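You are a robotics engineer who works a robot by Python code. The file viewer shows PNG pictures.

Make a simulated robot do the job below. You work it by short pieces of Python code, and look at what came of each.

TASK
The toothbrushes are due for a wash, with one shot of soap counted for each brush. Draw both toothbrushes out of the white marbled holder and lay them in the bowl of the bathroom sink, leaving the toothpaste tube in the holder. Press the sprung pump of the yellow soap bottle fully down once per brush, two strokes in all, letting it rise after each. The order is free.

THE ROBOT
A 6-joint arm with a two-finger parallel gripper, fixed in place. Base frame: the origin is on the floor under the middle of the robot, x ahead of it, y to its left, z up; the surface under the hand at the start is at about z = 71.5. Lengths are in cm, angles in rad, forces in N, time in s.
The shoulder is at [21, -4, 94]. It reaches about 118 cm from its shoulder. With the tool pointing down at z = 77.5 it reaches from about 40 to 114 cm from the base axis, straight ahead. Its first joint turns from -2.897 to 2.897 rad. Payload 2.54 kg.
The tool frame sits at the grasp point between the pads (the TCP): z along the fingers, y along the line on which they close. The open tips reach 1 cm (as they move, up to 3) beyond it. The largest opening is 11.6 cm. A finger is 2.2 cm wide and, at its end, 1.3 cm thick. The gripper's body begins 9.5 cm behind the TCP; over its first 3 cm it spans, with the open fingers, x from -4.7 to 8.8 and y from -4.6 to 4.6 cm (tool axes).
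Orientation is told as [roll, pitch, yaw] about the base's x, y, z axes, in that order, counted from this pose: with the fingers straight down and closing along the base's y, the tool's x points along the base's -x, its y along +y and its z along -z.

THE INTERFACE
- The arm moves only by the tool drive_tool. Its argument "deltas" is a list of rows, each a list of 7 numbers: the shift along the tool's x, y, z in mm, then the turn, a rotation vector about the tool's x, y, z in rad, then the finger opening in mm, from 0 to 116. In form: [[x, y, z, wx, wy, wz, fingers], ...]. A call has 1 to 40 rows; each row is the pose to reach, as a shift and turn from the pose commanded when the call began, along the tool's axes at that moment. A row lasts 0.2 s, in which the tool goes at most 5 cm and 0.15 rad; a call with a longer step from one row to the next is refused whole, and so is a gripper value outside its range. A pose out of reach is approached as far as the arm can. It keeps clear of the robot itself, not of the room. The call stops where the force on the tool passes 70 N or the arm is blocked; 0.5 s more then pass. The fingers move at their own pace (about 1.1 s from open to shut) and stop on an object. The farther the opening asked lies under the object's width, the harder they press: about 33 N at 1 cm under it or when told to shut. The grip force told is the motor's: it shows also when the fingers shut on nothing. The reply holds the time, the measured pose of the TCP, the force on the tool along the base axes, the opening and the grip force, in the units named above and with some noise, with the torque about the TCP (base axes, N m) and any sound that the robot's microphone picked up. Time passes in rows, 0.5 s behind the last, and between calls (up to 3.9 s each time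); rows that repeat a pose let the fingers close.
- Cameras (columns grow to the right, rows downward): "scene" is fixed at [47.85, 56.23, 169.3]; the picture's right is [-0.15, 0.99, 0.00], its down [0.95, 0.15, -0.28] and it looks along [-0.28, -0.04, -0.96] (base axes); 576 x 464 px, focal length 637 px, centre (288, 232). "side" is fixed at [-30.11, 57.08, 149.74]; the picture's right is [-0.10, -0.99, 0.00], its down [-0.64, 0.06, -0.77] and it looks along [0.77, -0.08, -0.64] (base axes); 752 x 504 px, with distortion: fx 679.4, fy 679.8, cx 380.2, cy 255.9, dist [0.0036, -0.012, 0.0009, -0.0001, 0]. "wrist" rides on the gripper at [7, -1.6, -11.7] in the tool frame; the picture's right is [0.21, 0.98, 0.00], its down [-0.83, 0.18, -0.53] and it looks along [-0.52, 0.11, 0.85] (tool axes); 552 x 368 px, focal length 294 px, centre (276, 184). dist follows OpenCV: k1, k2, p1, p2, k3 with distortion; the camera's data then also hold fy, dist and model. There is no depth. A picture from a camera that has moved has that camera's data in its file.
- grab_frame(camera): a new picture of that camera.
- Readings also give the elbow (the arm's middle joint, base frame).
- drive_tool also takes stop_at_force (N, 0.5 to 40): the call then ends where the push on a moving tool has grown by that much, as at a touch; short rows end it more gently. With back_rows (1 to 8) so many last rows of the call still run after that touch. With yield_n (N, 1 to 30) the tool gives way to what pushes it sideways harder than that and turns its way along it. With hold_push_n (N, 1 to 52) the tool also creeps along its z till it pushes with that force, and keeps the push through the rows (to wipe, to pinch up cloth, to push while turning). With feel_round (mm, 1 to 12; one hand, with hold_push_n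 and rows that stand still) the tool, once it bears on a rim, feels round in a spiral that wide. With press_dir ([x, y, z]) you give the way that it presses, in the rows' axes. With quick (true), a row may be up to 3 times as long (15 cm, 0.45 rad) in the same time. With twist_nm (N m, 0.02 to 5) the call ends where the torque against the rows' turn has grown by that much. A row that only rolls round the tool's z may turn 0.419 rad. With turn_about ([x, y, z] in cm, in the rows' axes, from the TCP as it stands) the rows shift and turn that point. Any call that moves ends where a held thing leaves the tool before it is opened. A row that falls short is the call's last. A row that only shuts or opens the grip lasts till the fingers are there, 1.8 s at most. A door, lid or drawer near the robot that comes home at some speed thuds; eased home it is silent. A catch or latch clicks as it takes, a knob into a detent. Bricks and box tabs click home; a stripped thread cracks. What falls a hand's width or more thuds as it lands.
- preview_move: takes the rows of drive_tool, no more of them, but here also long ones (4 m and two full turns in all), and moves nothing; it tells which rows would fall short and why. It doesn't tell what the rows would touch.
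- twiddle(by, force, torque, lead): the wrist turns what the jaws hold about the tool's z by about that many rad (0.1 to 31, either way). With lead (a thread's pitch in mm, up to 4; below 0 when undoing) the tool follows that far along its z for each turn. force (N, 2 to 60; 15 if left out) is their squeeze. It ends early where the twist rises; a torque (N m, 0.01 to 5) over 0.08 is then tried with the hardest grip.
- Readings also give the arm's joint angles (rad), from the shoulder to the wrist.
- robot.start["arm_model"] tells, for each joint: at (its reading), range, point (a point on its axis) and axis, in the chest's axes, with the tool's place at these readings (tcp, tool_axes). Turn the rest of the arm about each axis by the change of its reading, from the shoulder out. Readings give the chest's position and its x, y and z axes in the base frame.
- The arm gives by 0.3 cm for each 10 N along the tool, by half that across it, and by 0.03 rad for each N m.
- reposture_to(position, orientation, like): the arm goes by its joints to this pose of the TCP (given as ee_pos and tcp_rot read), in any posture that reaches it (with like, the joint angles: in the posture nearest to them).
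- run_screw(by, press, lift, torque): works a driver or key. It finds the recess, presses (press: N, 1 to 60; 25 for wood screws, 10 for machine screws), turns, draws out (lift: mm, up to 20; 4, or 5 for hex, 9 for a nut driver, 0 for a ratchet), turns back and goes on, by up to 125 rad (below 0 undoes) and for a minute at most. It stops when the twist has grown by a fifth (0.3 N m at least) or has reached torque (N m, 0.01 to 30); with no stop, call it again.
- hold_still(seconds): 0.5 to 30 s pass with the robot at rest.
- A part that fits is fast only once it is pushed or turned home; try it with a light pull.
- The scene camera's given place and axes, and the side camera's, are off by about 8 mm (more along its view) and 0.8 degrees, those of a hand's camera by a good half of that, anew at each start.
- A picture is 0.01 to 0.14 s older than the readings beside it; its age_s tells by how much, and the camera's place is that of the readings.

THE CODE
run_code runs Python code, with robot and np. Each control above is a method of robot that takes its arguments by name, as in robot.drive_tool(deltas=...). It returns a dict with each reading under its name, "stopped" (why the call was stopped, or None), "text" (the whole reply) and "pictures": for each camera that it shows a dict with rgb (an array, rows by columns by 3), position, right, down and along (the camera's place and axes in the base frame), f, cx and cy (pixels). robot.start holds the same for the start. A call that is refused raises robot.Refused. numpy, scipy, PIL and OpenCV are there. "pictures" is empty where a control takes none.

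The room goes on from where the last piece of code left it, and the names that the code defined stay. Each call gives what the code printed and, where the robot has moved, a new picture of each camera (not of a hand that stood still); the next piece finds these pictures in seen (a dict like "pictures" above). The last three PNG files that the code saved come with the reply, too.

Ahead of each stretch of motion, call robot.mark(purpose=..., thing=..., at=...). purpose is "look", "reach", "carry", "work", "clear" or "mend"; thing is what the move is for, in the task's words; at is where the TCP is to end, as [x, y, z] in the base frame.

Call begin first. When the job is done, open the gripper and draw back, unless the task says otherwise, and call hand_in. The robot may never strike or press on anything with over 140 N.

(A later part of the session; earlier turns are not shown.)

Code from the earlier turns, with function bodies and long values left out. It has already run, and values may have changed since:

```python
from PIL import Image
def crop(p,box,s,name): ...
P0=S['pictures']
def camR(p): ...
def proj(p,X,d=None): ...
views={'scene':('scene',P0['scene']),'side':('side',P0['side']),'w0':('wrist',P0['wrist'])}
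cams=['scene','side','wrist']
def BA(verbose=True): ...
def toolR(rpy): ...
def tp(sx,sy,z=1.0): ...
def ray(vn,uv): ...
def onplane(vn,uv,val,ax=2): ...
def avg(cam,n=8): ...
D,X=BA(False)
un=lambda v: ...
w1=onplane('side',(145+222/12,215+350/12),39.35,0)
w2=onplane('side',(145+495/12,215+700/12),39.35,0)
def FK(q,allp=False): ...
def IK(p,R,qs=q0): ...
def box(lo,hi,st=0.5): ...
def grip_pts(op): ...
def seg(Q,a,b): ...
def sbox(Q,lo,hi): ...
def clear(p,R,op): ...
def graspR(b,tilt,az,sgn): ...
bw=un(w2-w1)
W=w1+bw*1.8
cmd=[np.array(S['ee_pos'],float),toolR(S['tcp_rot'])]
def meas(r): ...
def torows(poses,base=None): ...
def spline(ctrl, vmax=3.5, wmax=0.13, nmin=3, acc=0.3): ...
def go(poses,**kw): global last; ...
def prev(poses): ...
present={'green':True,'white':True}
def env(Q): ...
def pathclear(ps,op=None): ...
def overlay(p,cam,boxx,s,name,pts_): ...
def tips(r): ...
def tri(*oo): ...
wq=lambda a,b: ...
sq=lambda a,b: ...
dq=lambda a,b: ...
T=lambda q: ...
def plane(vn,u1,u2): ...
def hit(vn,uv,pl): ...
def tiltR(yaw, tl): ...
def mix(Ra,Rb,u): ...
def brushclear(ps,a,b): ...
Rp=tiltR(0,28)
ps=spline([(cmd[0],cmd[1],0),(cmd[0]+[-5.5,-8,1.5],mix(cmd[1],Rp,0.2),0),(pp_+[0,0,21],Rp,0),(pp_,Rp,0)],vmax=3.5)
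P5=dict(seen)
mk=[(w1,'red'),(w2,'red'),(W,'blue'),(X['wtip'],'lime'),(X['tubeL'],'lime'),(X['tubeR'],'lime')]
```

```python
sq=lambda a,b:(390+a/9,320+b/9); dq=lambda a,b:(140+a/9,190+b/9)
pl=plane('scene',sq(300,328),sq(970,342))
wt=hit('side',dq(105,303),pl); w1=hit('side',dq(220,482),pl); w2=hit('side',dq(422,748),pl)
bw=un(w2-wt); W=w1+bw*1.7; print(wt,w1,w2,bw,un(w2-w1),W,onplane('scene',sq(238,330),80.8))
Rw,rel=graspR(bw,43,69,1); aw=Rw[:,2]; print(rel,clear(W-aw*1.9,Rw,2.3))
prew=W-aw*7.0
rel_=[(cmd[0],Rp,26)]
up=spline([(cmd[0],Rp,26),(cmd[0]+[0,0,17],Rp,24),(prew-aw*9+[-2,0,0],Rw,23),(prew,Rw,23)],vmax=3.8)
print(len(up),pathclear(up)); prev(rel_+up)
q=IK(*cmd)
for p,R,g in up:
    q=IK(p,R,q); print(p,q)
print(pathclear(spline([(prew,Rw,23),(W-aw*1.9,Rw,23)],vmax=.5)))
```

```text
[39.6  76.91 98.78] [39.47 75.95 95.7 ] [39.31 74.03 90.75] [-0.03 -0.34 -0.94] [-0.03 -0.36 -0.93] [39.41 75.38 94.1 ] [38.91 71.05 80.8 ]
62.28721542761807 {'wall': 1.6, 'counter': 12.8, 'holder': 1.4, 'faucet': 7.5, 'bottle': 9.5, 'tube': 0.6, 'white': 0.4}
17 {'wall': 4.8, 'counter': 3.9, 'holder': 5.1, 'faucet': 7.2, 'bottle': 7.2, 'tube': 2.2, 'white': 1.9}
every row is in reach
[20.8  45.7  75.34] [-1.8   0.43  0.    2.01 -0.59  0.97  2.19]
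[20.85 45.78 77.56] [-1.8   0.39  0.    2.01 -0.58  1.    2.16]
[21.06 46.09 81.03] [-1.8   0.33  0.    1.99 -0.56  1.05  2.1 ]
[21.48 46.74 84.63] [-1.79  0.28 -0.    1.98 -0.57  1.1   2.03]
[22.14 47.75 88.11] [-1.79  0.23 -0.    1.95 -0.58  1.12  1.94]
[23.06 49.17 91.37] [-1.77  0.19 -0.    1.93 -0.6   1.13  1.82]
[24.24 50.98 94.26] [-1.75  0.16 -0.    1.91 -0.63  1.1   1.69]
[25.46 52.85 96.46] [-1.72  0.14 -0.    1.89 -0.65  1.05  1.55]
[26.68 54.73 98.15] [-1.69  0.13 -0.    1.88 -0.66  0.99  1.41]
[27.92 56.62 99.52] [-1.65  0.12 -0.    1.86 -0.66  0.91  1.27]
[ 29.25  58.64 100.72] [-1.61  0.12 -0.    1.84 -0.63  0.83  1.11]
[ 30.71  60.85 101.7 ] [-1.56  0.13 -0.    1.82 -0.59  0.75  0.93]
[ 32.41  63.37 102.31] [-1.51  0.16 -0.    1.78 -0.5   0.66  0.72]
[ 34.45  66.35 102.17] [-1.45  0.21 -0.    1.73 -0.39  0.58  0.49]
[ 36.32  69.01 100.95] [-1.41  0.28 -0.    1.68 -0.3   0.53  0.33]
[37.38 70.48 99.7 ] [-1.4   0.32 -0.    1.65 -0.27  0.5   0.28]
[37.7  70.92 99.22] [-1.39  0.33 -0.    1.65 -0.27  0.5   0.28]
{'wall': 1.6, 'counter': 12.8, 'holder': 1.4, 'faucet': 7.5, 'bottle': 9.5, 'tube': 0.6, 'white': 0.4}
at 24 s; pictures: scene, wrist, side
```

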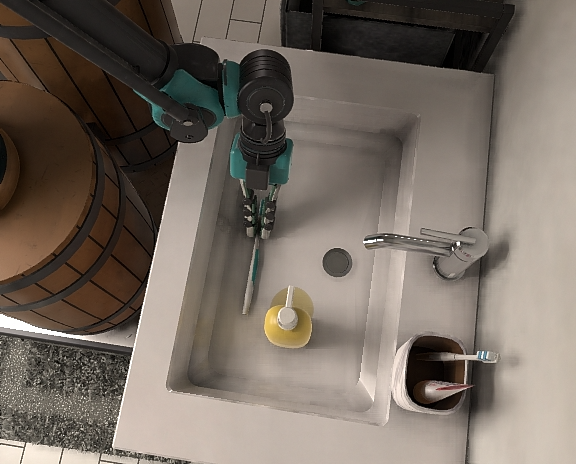

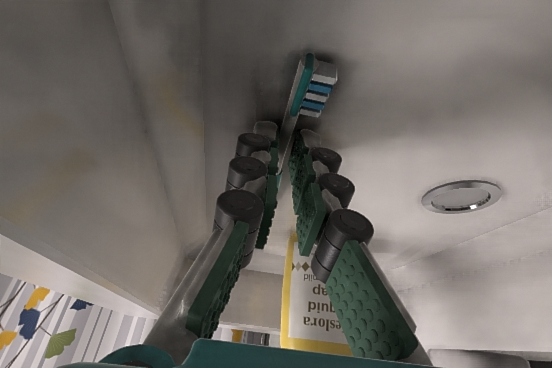

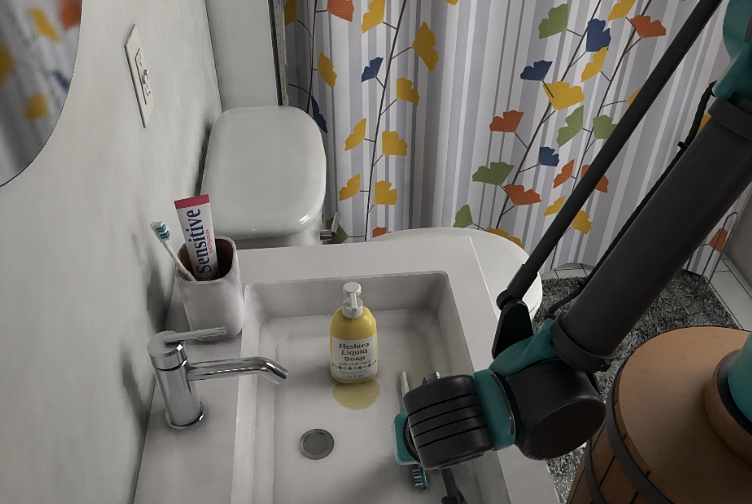

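```python
robot.mark(purpose='clear',thing='green toothbrush',at=cmd[0].tolist())
r=go(rel_)
robot.mark(purpose='reach',thing='white toothbrush',at=(W-aw*1.9).tolist())
r=go([(p,R,26 if i<4 else 23) for i,(p,R,g) in enumerate(up)])
P6=None
```

```text
time: 25.2
ee_pos: [20.8, 45.57, 74.59]
tcp_rot: [-0.004, -0.493, 0.004]
contact_force: [-0.3, -0.2, 3.3]
mean force: [-0.35, -0.29, 2.6]
torque: [0.01, 0.0, 0.01]
opening: 2.56
grip_force: 0.1
joint angles: [-1.789, 0.564, 0.0, 2.698, -0.476, 1.674, 1.761]
elbow: [15.98, 19.41, 131.62]
joints allow a turn about the tool's z of: [1.222, -4.712]
chest position: [20.27, 0.08, 94.35]
chest axes: [[1.0, 0.0, 0.0075], [0.0, 1.0, -0.0014], [-0.0075, 0.0014, 1.0]]
time: 29.0
ee_pos: [37.72, 70.91, 99.11]
tcp_rot: [-0.094, -0.748, 1.341]
contact_force: [-0.1, -0.6, -0.6]
torque: [0.01, 0.0, 0.02]
opening: 2.26
grip_force: 0.0
joint angles: [-1.377, 0.356, 0.0, 2.075, -0.152, 0.833, 0.134]
elbow: [23.8, 11.41, 135.71]
joints allow a turn about the tool's z of: [2.793, -3.142]
chest position: [20.3, 0.12, 94.34]
chest axes: [[1.0, 0.0, 0.0071], [0.0001, 1.0, -0.0018], [-0.0071, 0.0018, 1.0]]
at 29 s; pictures: scene, wrist, side
```

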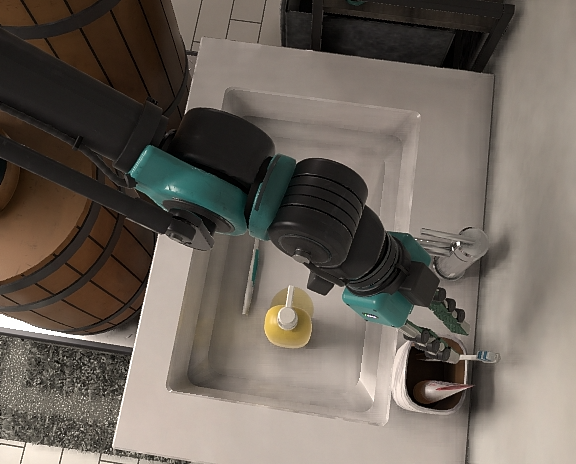

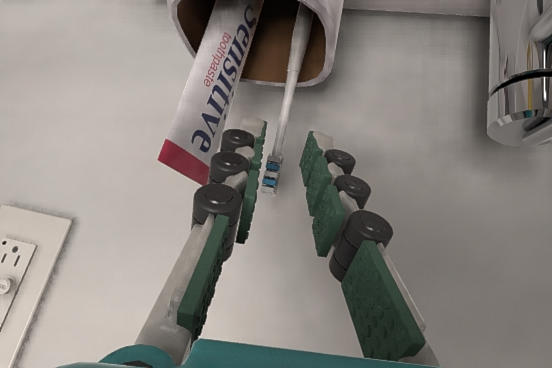

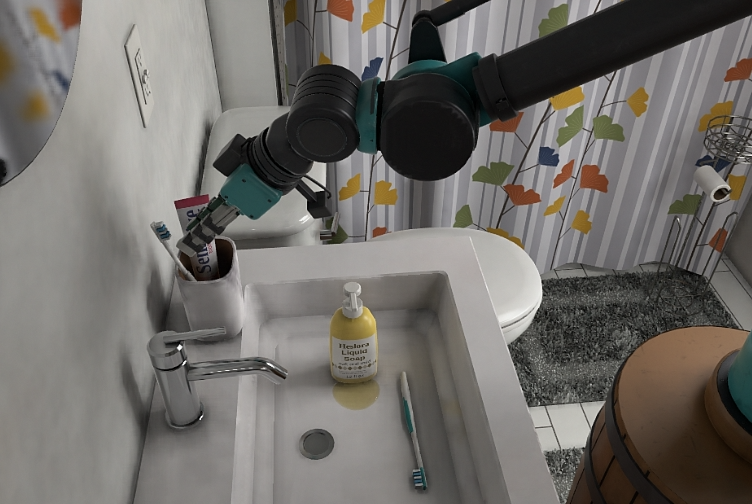

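```python
P6=dict(seen); r6=r; views['w6']=('wrist',P6['wrist'])
mk=[(w1,'red'),(w2,'red'),(W,'blue'),(wt,'lime'),(X['tubeL'],'lime'),(X['tubeR'],'lime'),(w2+bw*3,'red')]+tips(r)
overlay(P6['wrist'],'wrist',(140,0,380,220),5,'a.png',mk)
overlay(P6['scene'],'scene',(340,250,520,420),6,'b.png',mk)
overlay(P6['side'],'side',(140,120,340,300),6,'c.png',mk)
p,R=meas(r); T=lambda q:R.T@(q-p)
print(T(W),T(w1),T(w2),T(tri(('scene',(429,307)),('side',(225,170)))),T(tri(('scene',(440,278)),('side',(224,177)))))
```

```text
[-0.06  0.02  6.92] [-1.57  0.02  6.14] [ 3.19 -0.04  8.48] [-2.86 -0.88 -9.03] [ -3.2    1.8  -10.31]
at 29 s; pictures: a.png, b.png, c.png
```

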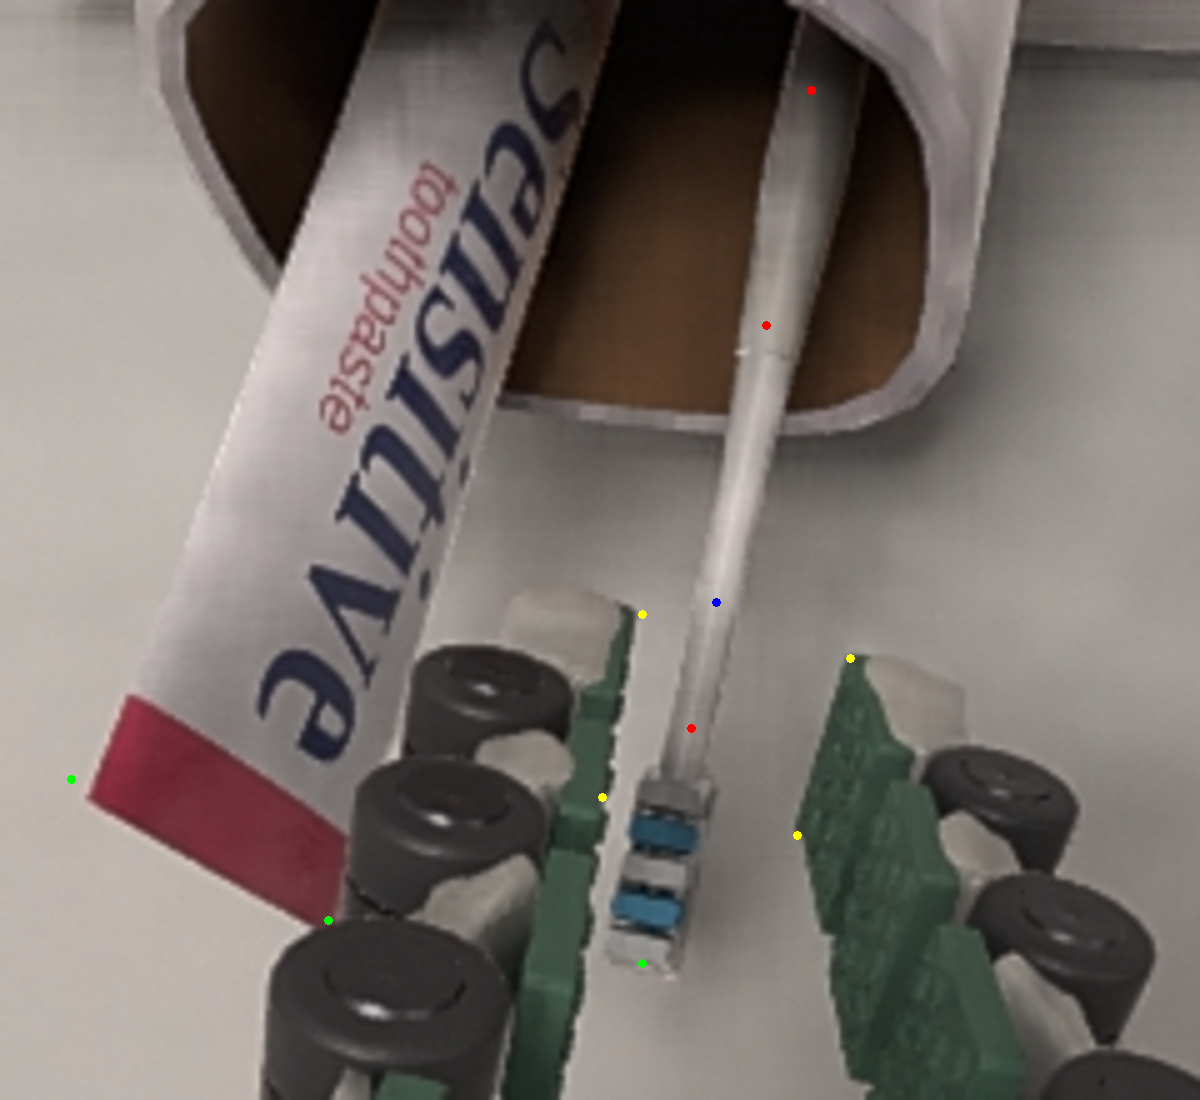

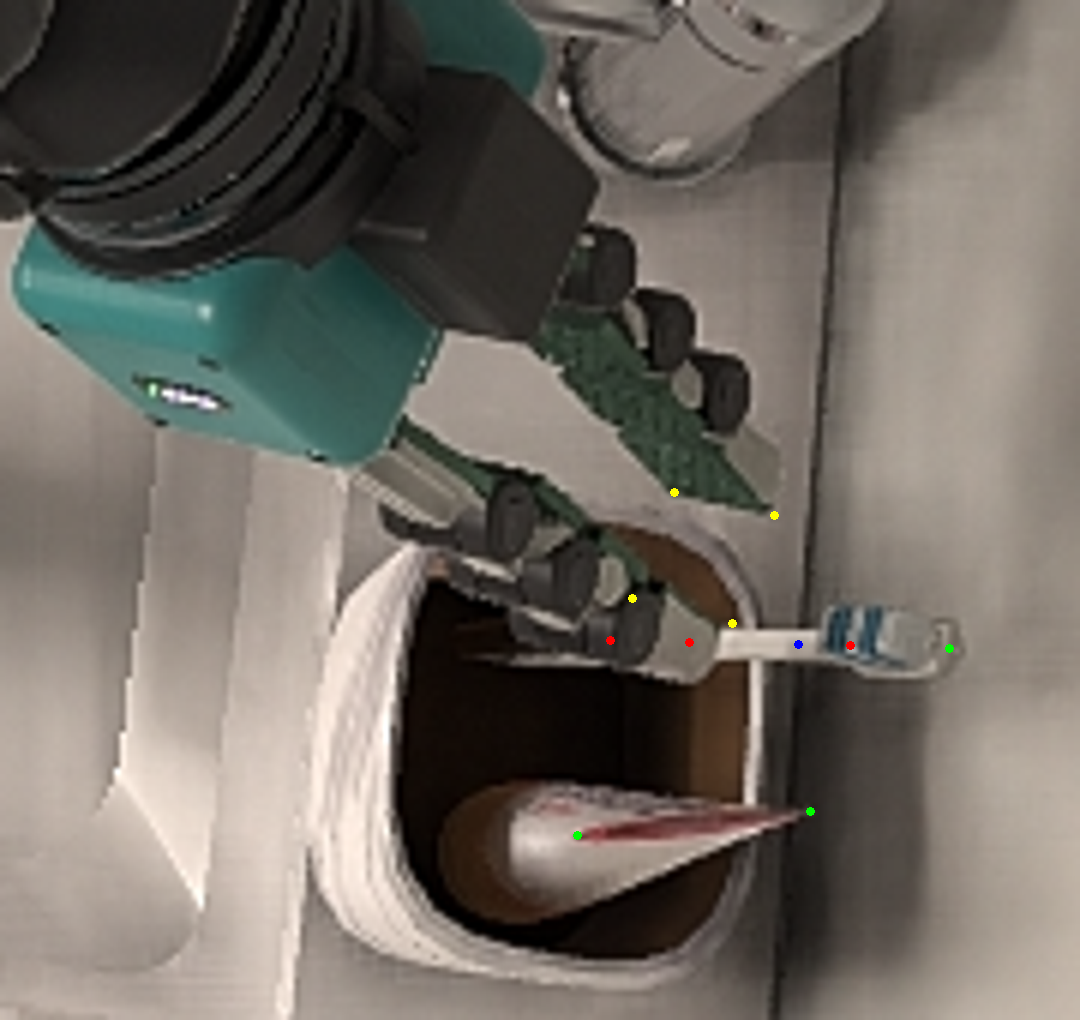

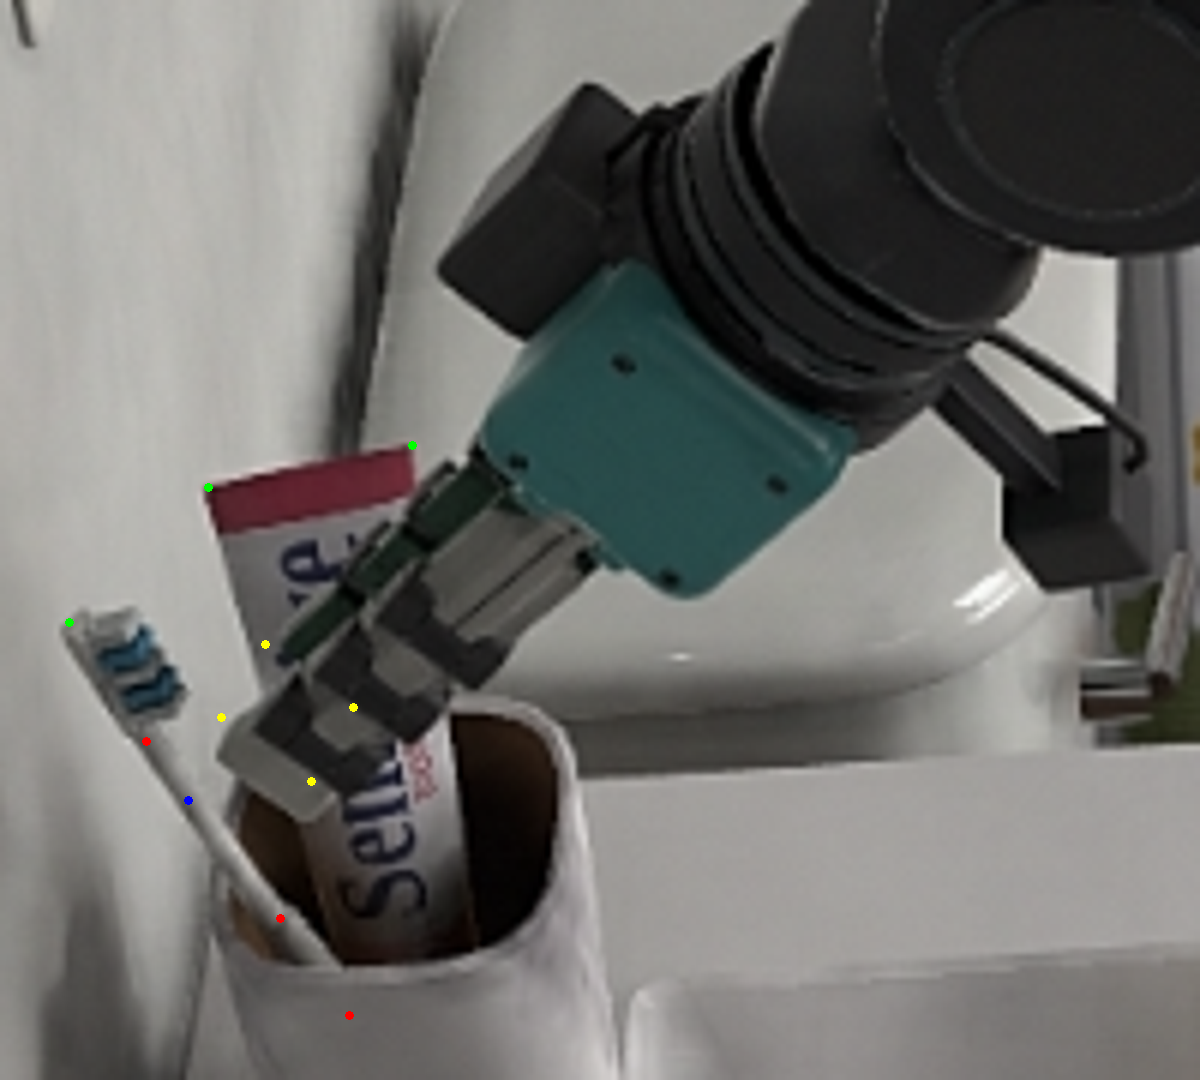

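```python
pw=cmd[0]+aw*4.95
ps=spline([(cmd[0],Rw,23),(pw,Rw,23)],vmax=1.5)
robot.mark(purpose='reach',thing='white toothbrush',at=pw.tolist())
r=go(ps+[(pw,Rw,0)]); r7=r
P7={c:robot.grab_frame(camera=c)['pictures'][c] for c in cams}
mk=[(w1,'red'),(w2,'red'),(W,'blue'),(wt,'lime'),(X['tubeL'],'lime'),(X['tubeR'],'lime'),(w2+bw*3,'red')]+tips(r)
overlay(P7['wrist'],'wrist',(140,0,380,280),4,'a.png',mk)
overlay(P7['side'],'side',(140,170,280,300),7,'c.png',mk)
```

```text
time: 31.2
ee_pos: [38.88, 74.11, 95.4]
tcp_rot: [-0.094, -0.746, 1.339]
contact_force: [-0.3, 1.0, 1.2]
torque: [-0.01, 0.01, 0.02]
opening: 1.08
grip_force: 32.5
joint angles: [-1.368, 0.464, 0.0, 2.124, -0.147, 0.833, 0.124]
elbow: [25.09, 15.46, 134.0]
joints allow a turn about the tool's z of: [2.793, -3.142]
chest position: [20.3, 0.14, 94.34]
chest axes: [[1.0, 0.0, 0.0071], [0.0, 1.0, -0.002], [-0.0071, 0.002, 1.0]]
at 31 s; pictures: scene, wrist, side, a.png, c.png
```

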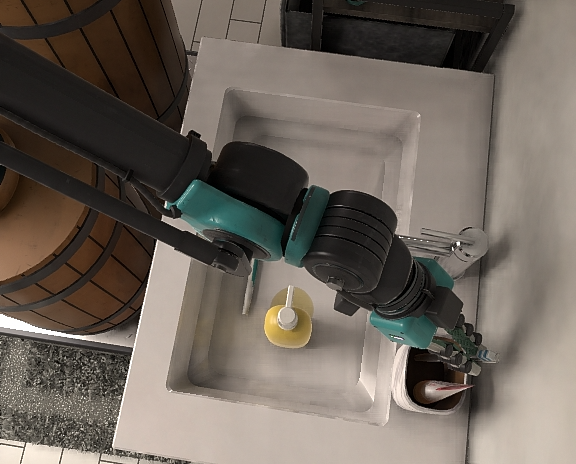

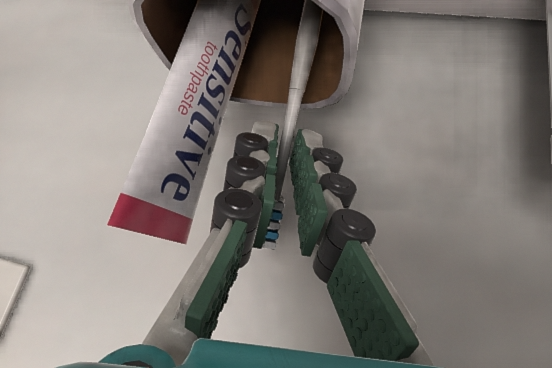

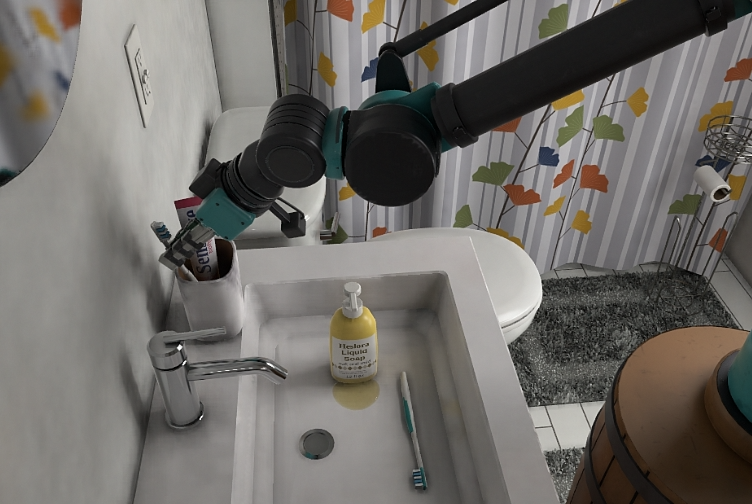

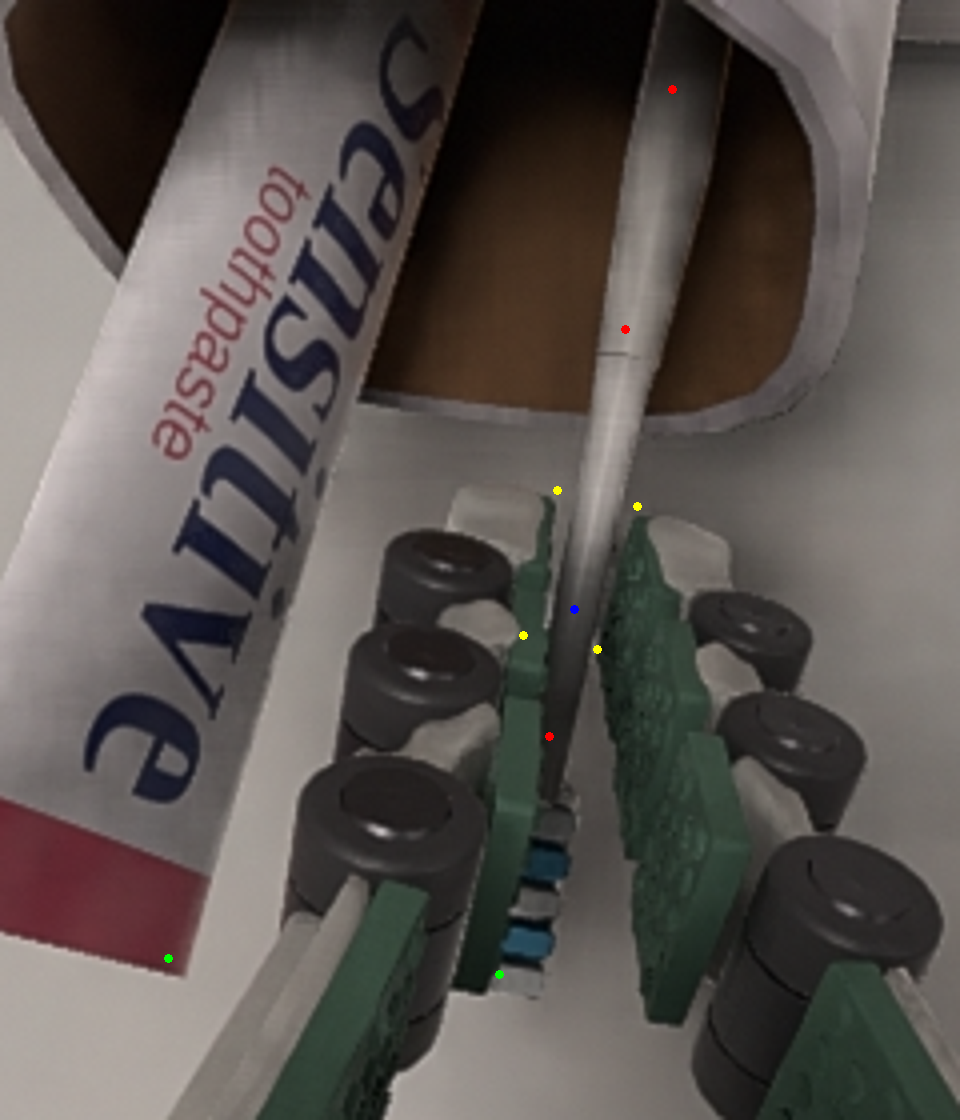

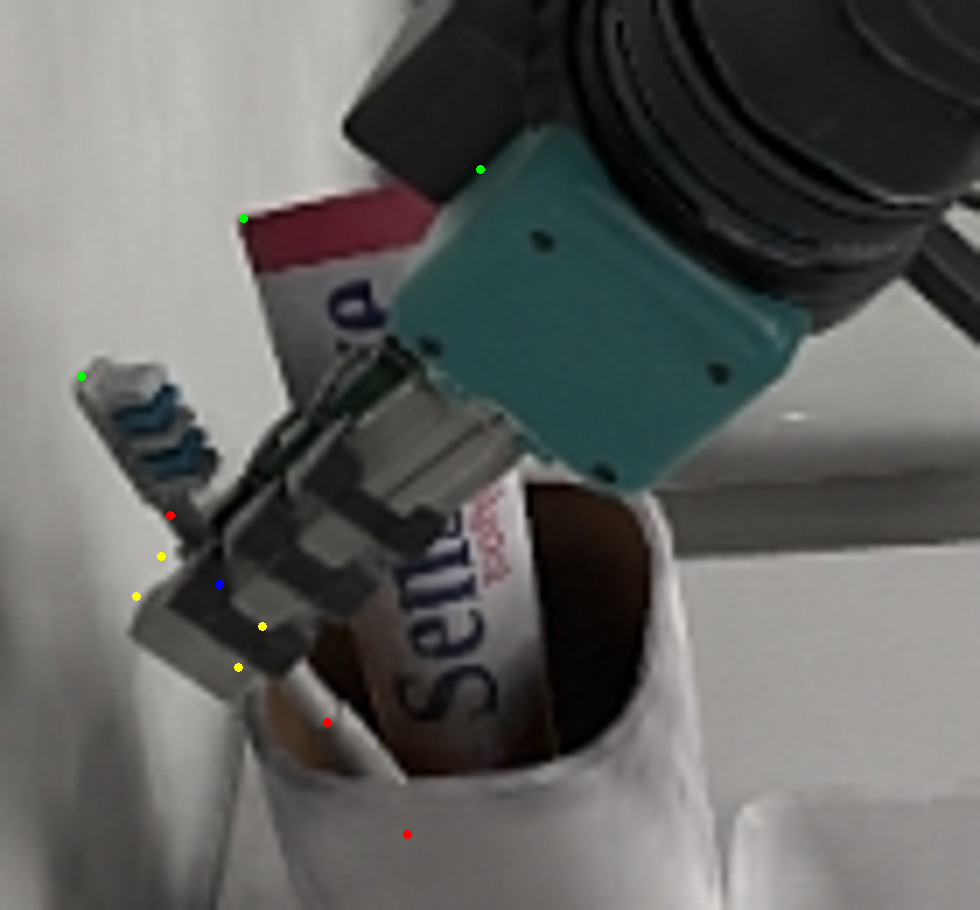

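```python
present['white']=False
for uv in[(125,45),(134,24),(153,103),(144,127),(80,30),(70,95),(0,187)]: print(onplane('side',uv,78.8,1))
p,R=meas(r7); wt_tip=R.T@(wt-p); wt_end=R.T@(wt+19.2*bw-p); print(wt_tip,wt_end,wt+19.2*bw)
gp0=grip_pts
def grip_pts(op):
    F,B=gp0(op); return F,np.r_[B,box((-7.5,-2.2,-18),(-4,2.2,-11),1)]
pl_=cmd[0]+[0.1,-0.3,13.5]
lift=spline([(cmd[0],Rw,0),(pl_,Rw,0)],vmax=1.9)
Rq=tiltR(90,-23.5); pq=np.array([12.3,58.2,76.7])
print(pq+Rq@wt_tip,pq+Rq@wt_end,clear(pq-[0,0,2],Rq,2.6))
car=spline([(pl_,Rw,0),(pl_+[-6,-9,1.0],mix(Rw,Rq,0.25),0),(pq+[0,0,26],Rq,0),(pq,Rq,0)],vmax=3.7)
print(pathclear(lift,1.1)); print(len(car),pathclear(car,1.1),brushclear(car,wt_tip,wt_end)); prev(lift+car)
```

```text
[ 53.94  78.8  115.43]
[ 60.53  78.8  115.5 ]
[ 61.09  78.8  103.99]
[ 53.57  78.8  104.37]
[ 39.22  78.8  123.1 ]
[ 31.49  78.8  120.01]
[ 13.38  78.8  122.  ]
[-4.41 -0.11 -0.52] [12.58 -0.11  8.41] [38.94 70.43 80.72]
[12.41 62.45 75.41] [12.41 43.31 74.  ] {'wall': 4.5, 'counter': 2.1, 'holder': 20.0, 'faucet': 6.3, 'bottle': 16.4, 'tube': 25.8}
{'wall': 1.8, 'counter': 13.3, 'holder': 1.8, 'faucet': 7.8, 'bottle': 9.9, 'tube': 1.2}
18 {'wall': 2.8, 'counter': 4.1, 'holder': 15.0, 'faucet': 6.6, 'bottle': 16.4, 'tube': 7.2} {'wall': 2.3, 'counter': 4.9, 'holder': 2.6, 'faucet': 9.5, 'bottle': 8.2, 'tube': 4.0}
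every row is in reach
at 31 s; pictures: scene, wrist, side
```

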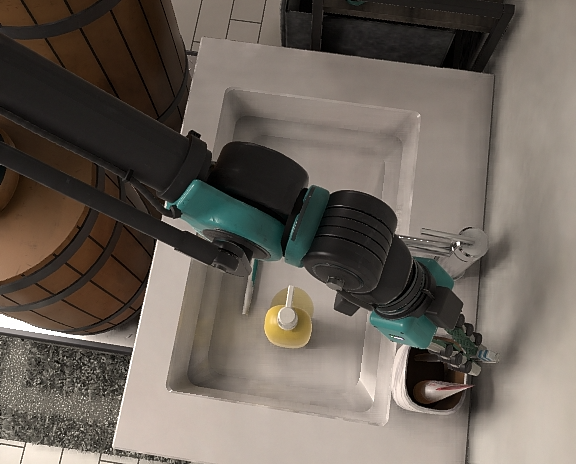

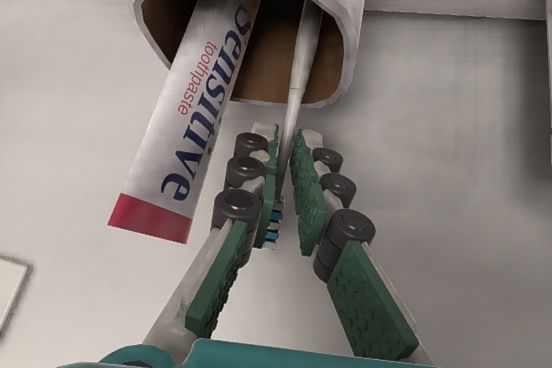

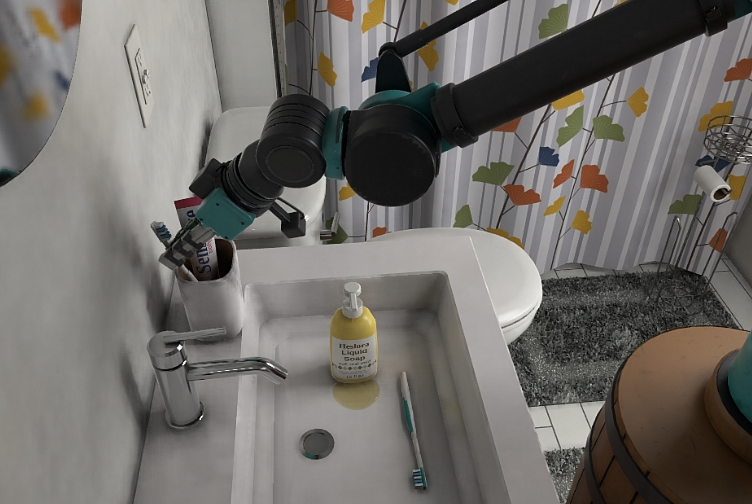

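```python
robot.mark(purpose='carry',thing='white toothbrush',at=pl_.tolist())
r=go(lift)
car=spline([(pl_,Rw,0),(pl_+[-6,-9,1.0],mix(Rw,Rq,0.22),0),(pq+[0,-2,25],mix(Rw,Rq,0.92),0),(pq,Rq,0)],vmax=3.7)
print(len(car),pathclear(car,1.1),brushclear(car,wt_tip,wt_end))
print(np.array([p-24.5*R[:,2] for p,R,g in car]))
p,R=meas(r)
overlay(robot.grab_frame(camera='side')['pictures']['side'],'side',(90,90,280,300),5,'c.png',[(p+R@wt_end,'red'),(p+R@wt_tip,'red')])
```

```text
time: 33.5
ee_pos: [38.97, 73.53, 109.09]
tcp_rot: [-0.093, -0.744, 1.339]
contact_force: [-0.6, 0.1, -0.1]
torque: [0.01, -0.04, -0.04]
opening: 1.08
grip_force: 32.6
joint angles: [-1.365, 0.337, 0.0, 1.812, -0.143, 0.833, 0.12]
elbow: [23.77, 10.55, 136.25]
joints allow a turn about the tool's z of: [2.793, -3.142]
chest position: [20.3, 0.12, 94.34]
chest axes: [[1.0, 0.0, 0.0071], [0.0, 1.0, -0.0018], [-0.0071, 0.0018, 1.0]]
18 {'wall': 2.7, 'counter': 4.1, 'holder': 15.0, 'faucet': 6.6, 'bottle': 16.4, 'tube': 7.2} {'wall': 2.3, 'counter': 4.8, 'holder': 2.6, 'faucet': 9.5, 'bottle': 7.8, 'tube': 4.0}
[[ 32.73  57.87 127.35]
 [ 31.82  57.07 128.3 ]
 [ 30.21  56.2  129.58]
 [ 28.32  55.84 130.56]
 [ 26.25  56.06 131.08]
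 [ 24.03  56.81 131.11]
 [ 21.69  58.02 130.61]
 [ 19.3   59.55 129.45]
 [ 17.22  61.07 127.16]
 [ 15.61  62.42 124.05]
 [ 14.43  63.58 120.52]
 [ 13.58  64.58 116.83]
 [ 13.    65.44 113.08]
 [ 12.62  66.21 109.33]
 [ 12.4   66.9  105.6 ]
 [ 12.3   67.5  102.09]
 [ 12.3   67.86  99.89]
 [ 12.3   67.97  99.17]]
at 34 s; pictures: scene, wrist, side, c.png
```

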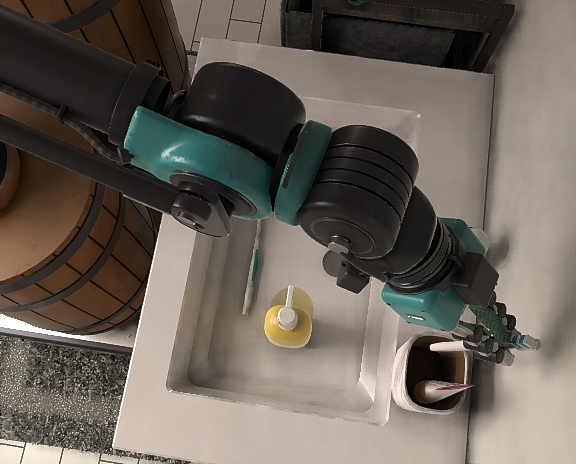

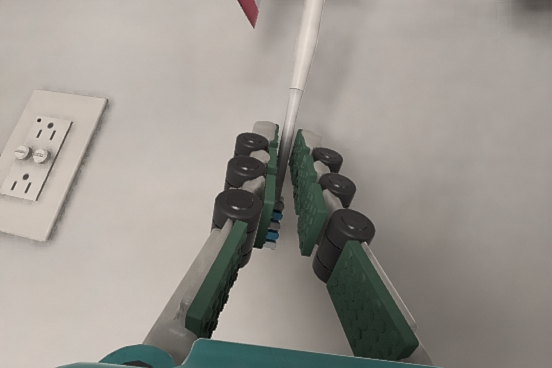

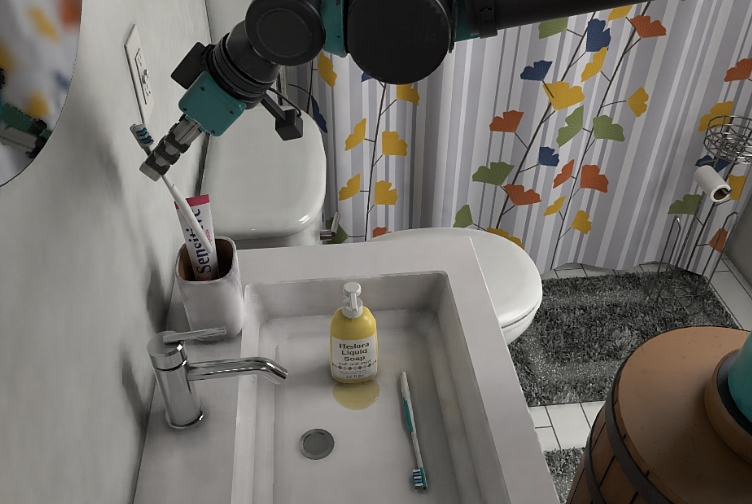

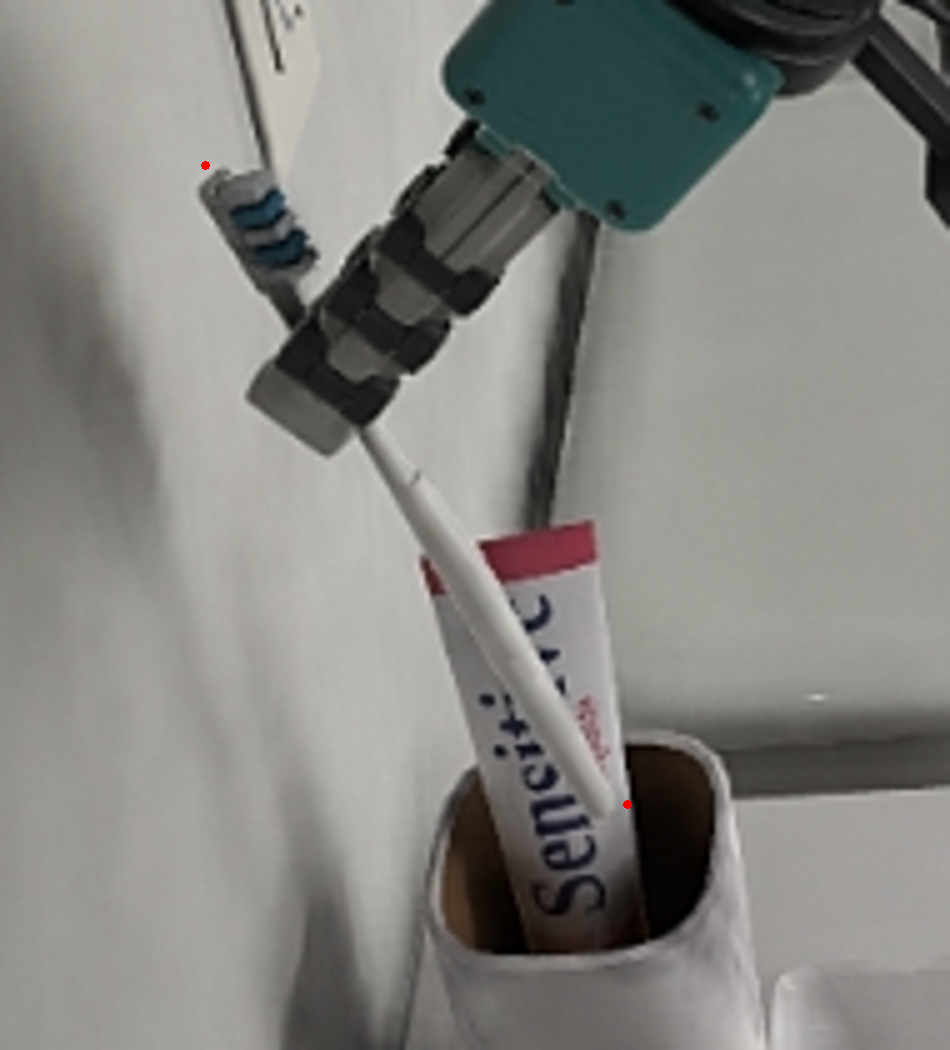

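```python
wt_end=wt_end+Rw.T@np.array([0,0.5,0])
Rq=tiltR(90,-25); pq=np.array([12.3,58.0,76.7])
car=spline([(pl_,Rw,0),(pl_+[-6,-9,1.0],mix(Rw,Rq,0.22),0),(pq+[0,-2,25],mix(Rw,Rq,0.92),0),(pq,Rq,0)],vmax=3.7)
print(pq+Rq@wt_end,pathclear(car,1.1),clear(pq-[0,0,2],Rq,2.6))
robot.mark(purpose='carry',thing='white toothbrush',at=[12.3,58.0,74.8])
r=go(car)
```

```text
[12.27 43.23 73.95] {'wall': 2.7, 'counter': 3.8, 'holder': 15.0, 'faucet': 6.5, 'bottle': 16.4, 'tube': 7.2} {'wall': 4.1, 'counter': 1.8, 'holder': 20.0, 'faucet': 6.1, 'bottle': 16.4, 'tube': 25.8}
time: 37.6
ee_pos: [12.29, 57.86, 76.5]
tcp_rot: [-0.005, 0.434, 1.564]
contact_force: [-0.1, -0.5, 0.3]
torque: [0.01, 0.04, 0.0]
opening: 1.08
grip_force: 32.9
joint angles: [-1.682, 0.817, 0.0, 2.281, 0.054, 1.998, 0.126]
elbow: [17.27, 28.15, 124.48]
joints allow a turn about the tool's z of: [2.793, -3.142]
chest position: [20.27, 0.19, 94.39]
chest axes: [[1.0, 0.0, 0.0074], [0.0, 1.0, -0.0025], [-0.0074, 0.0025, 1.0]]
at 38 s; pictures: scene, wrist, side
```

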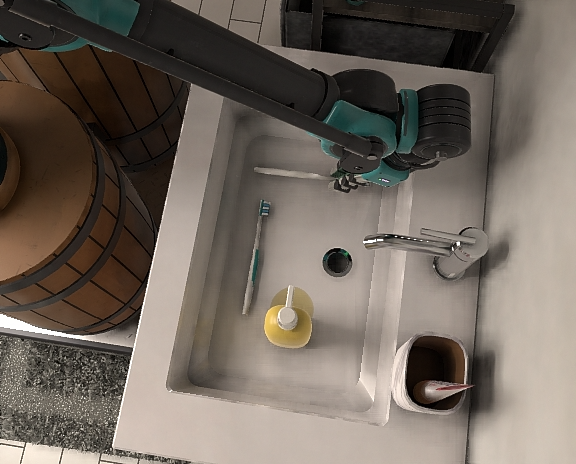

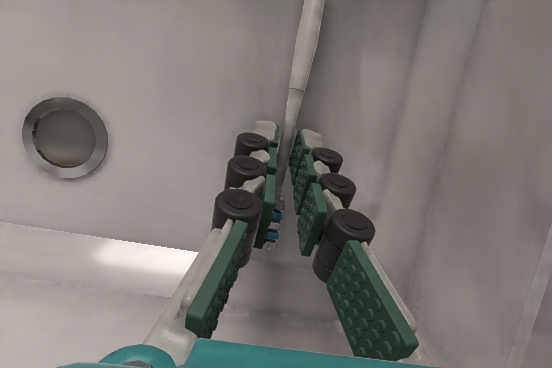

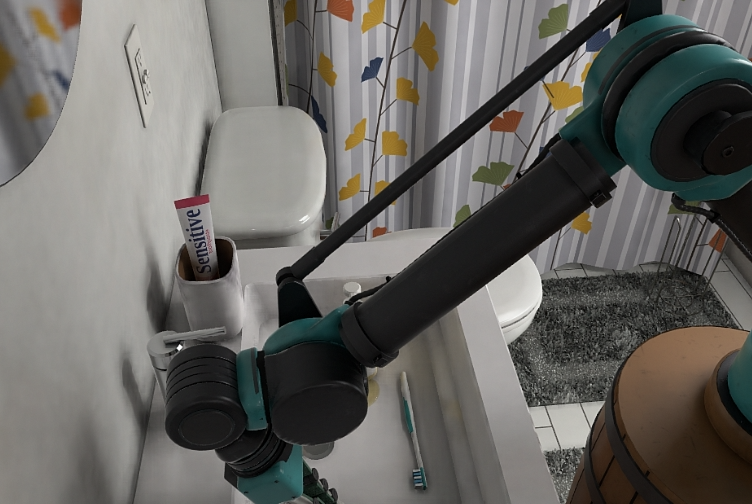

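```python
robot.mark(purpose='carry',thing='white toothbrush',at=[12.3,58.0,74.8])
r=go([(np.array([12.3,58.0,z]),Rq,0) for z in(76.3,75.9,75.5,75.2,74.9)],stop_at_force=3)
```

```text
time: 39.0
ee_pos: [12.4, 57.97, 74.8]
tcp_rot: [-0.005, 0.435, 1.564]
contact_force: [0.0, 0.3, 0.9]
torque: [-0.02, 0.0, 0.01]
opening: 1.08
grip_force: 33.1
joint angles: [-1.681, 0.845, 0.0, 2.313, 0.056, 2.0, 0.126]
elbow: [17.42, 28.93, 123.6]
joints allow a turn about the tool's z of: [2.793, -3.142]
chest position: [20.27, 0.2, 94.39]
chest axes: [[1.0, 0.0, 0.0074], [0.0, 1.0, -0.0025], [-0.0074, 0.0025, 1.0]]
at 39 s; pictures: scene, wrist, side
```

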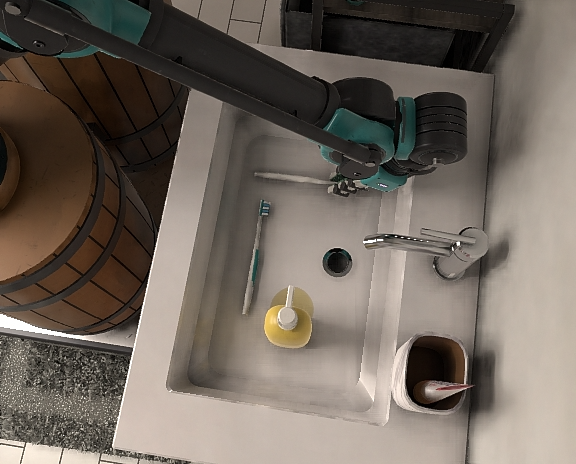

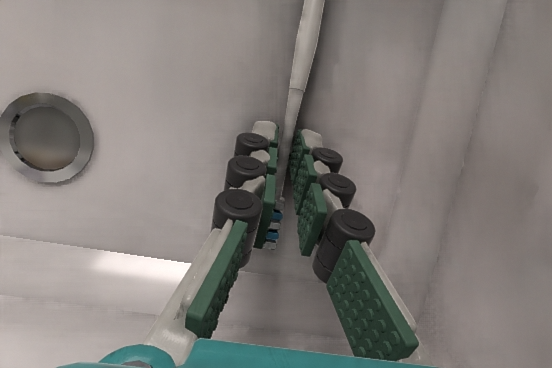

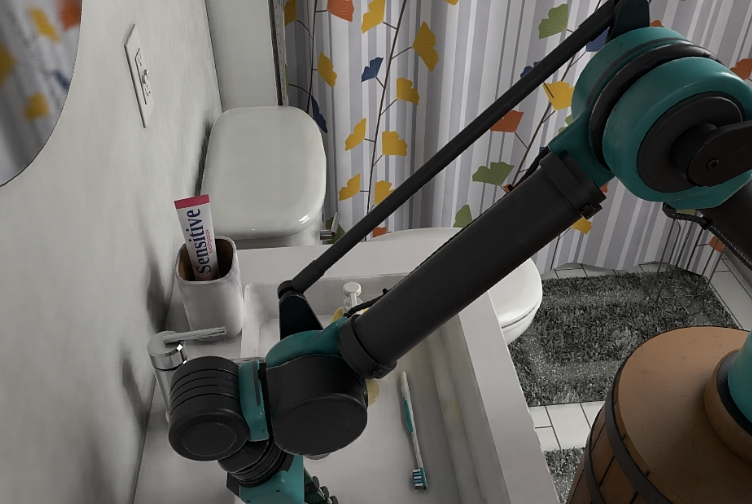

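```python
end=np.array([12.5,46,104.]); Re=tiltR(90,0)
ps=spline([(cmd[0],Rq,28),(cmd[0]+[0,0,10],Rq,28),(cmd[0]+[0,-3,21],mix(Rq,Re,.6),90),(end,Re,116)],vmax=3.7)
print(pathclear(ps))
robot.mark(purpose='clear',thing='white toothbrush',at=end.tolist())
r=go([(cmd[0],Rq,28)]+ps)
PF={c:robot.grab_frame(camera=c)['pictures'][c] for c in cams}
im=np.hstack([np.asarray(q['scene']['rgb'])[130:440,200:520] for q in(P0,PF)]).astype(np.uint8)
Image.fromarray(im).resize((640*2,310*2),Image.BICUBIC).save('a.png')
im=np.hstack([np.asarray(q['side']['rgb'])[180:504,130:460] for q in(P0,PF)]).astype(np.uint8)
Image.fromarray(im).resize((660*2,324*2),Image.BICUBIC).save('b.png')
```

```text
{'wall': 4.1, 'counter': 2.7, 'holder': 20.0, 'faucet': 6.3, 'bottle': 15.6, 'tube': 25.8}
time: 42.4
ee_pos: [12.57, 45.82, 103.91]
tcp_rot: [0.002, 0.0, 1.566]
contact_force: [0.9, 0.1, -0.3]
torque: [0.01, 0.0, 0.0]
opening: 11.41
grip_force: 0.1
joint angles: [-1.717, 0.049, 0.0, 1.838, 0.01, 1.569, 0.148]
elbow: [20.99, -1.52, 138.66]
joints allow a turn about the tool's z of: [2.793, -3.142]
chest position: [20.41, 0.18, 94.4]
chest axes: [[1.0, 0.0, 0.0073], [0.0, 1.0, -0.001], [-0.0073, 0.001, 1.0]]
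at 42 s; pictures: scene, wrist, side, a.png, b.png
```

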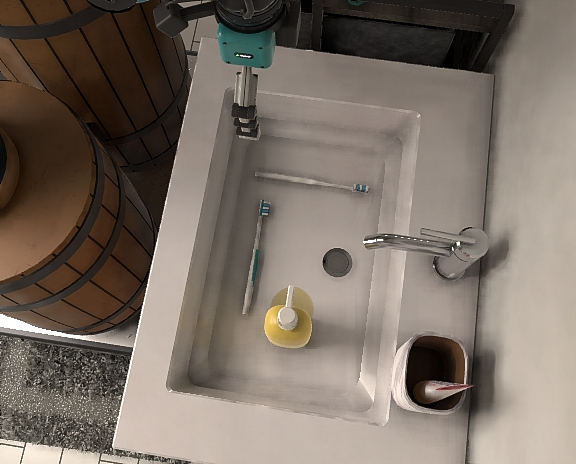

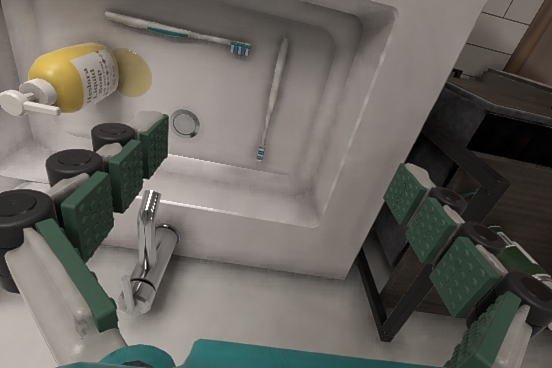

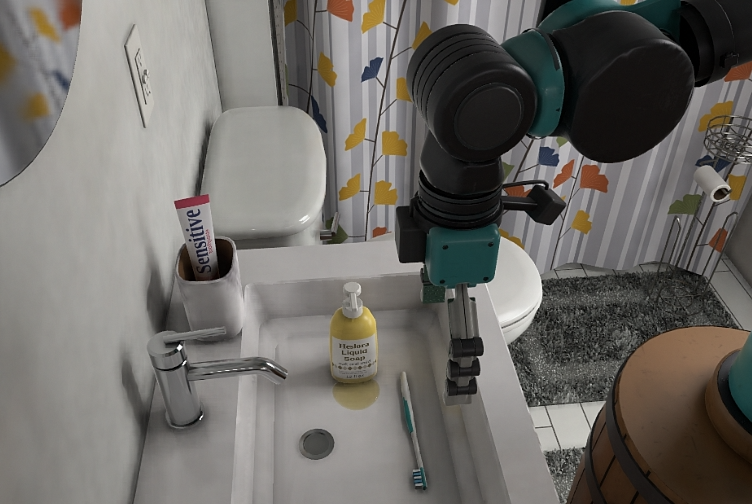

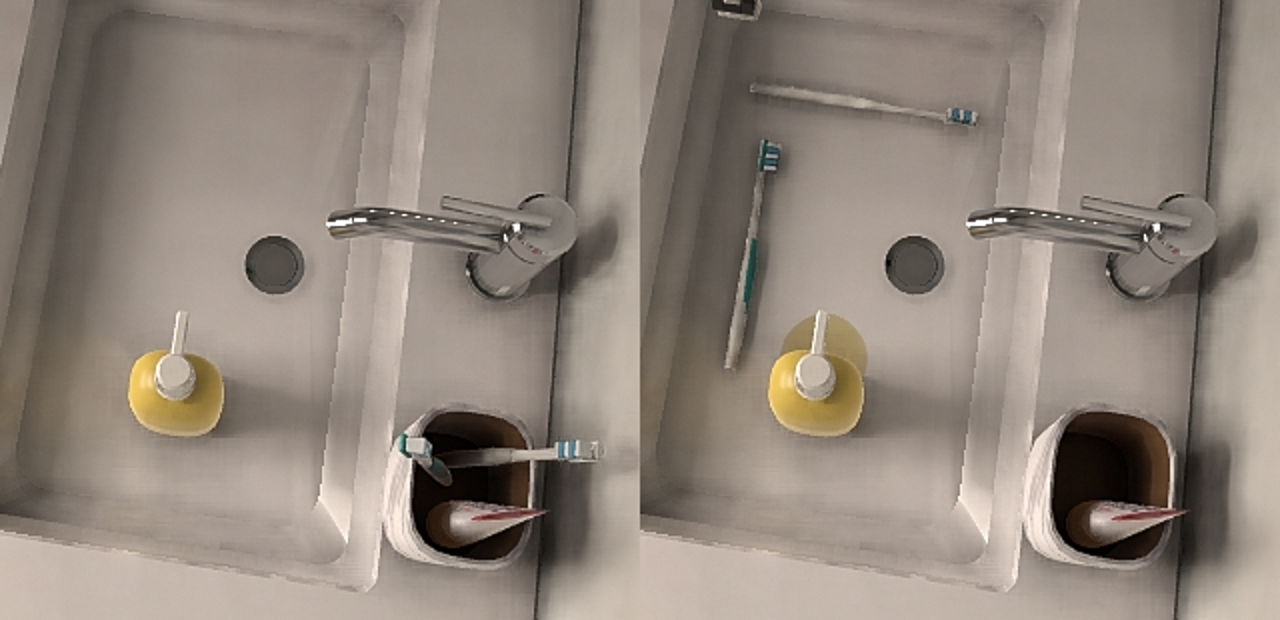

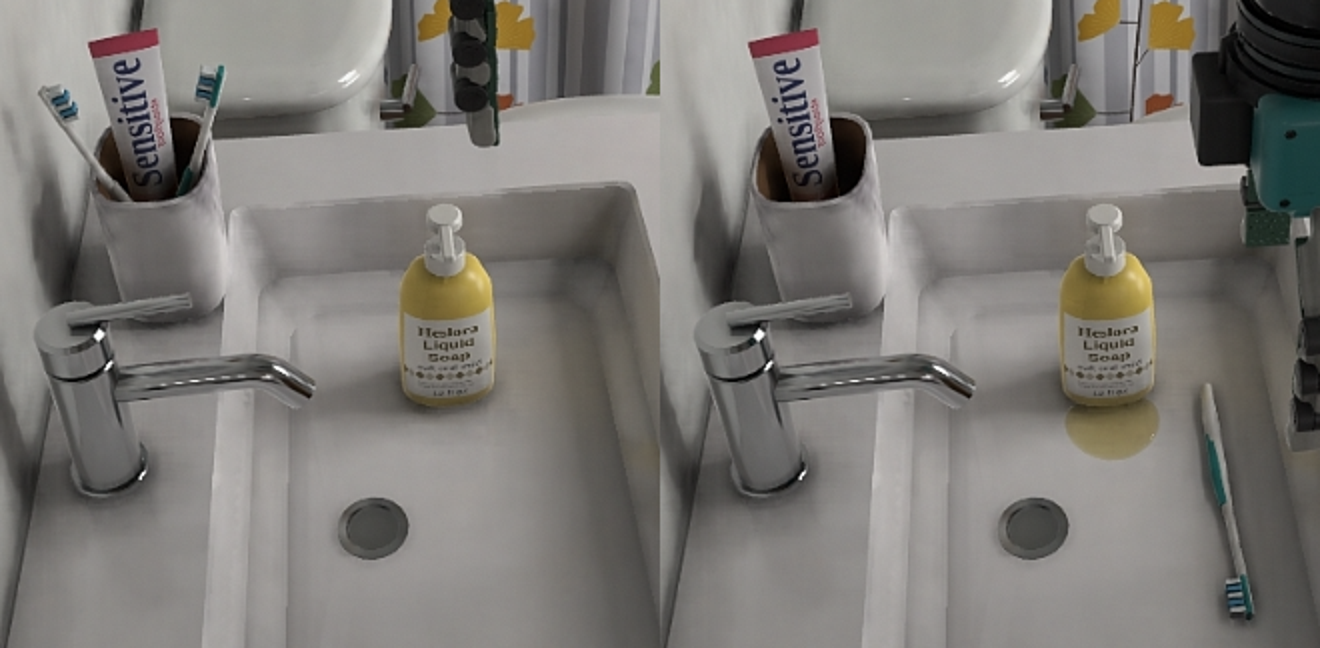

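Request:
hand_in()

```text
Handed in.
```

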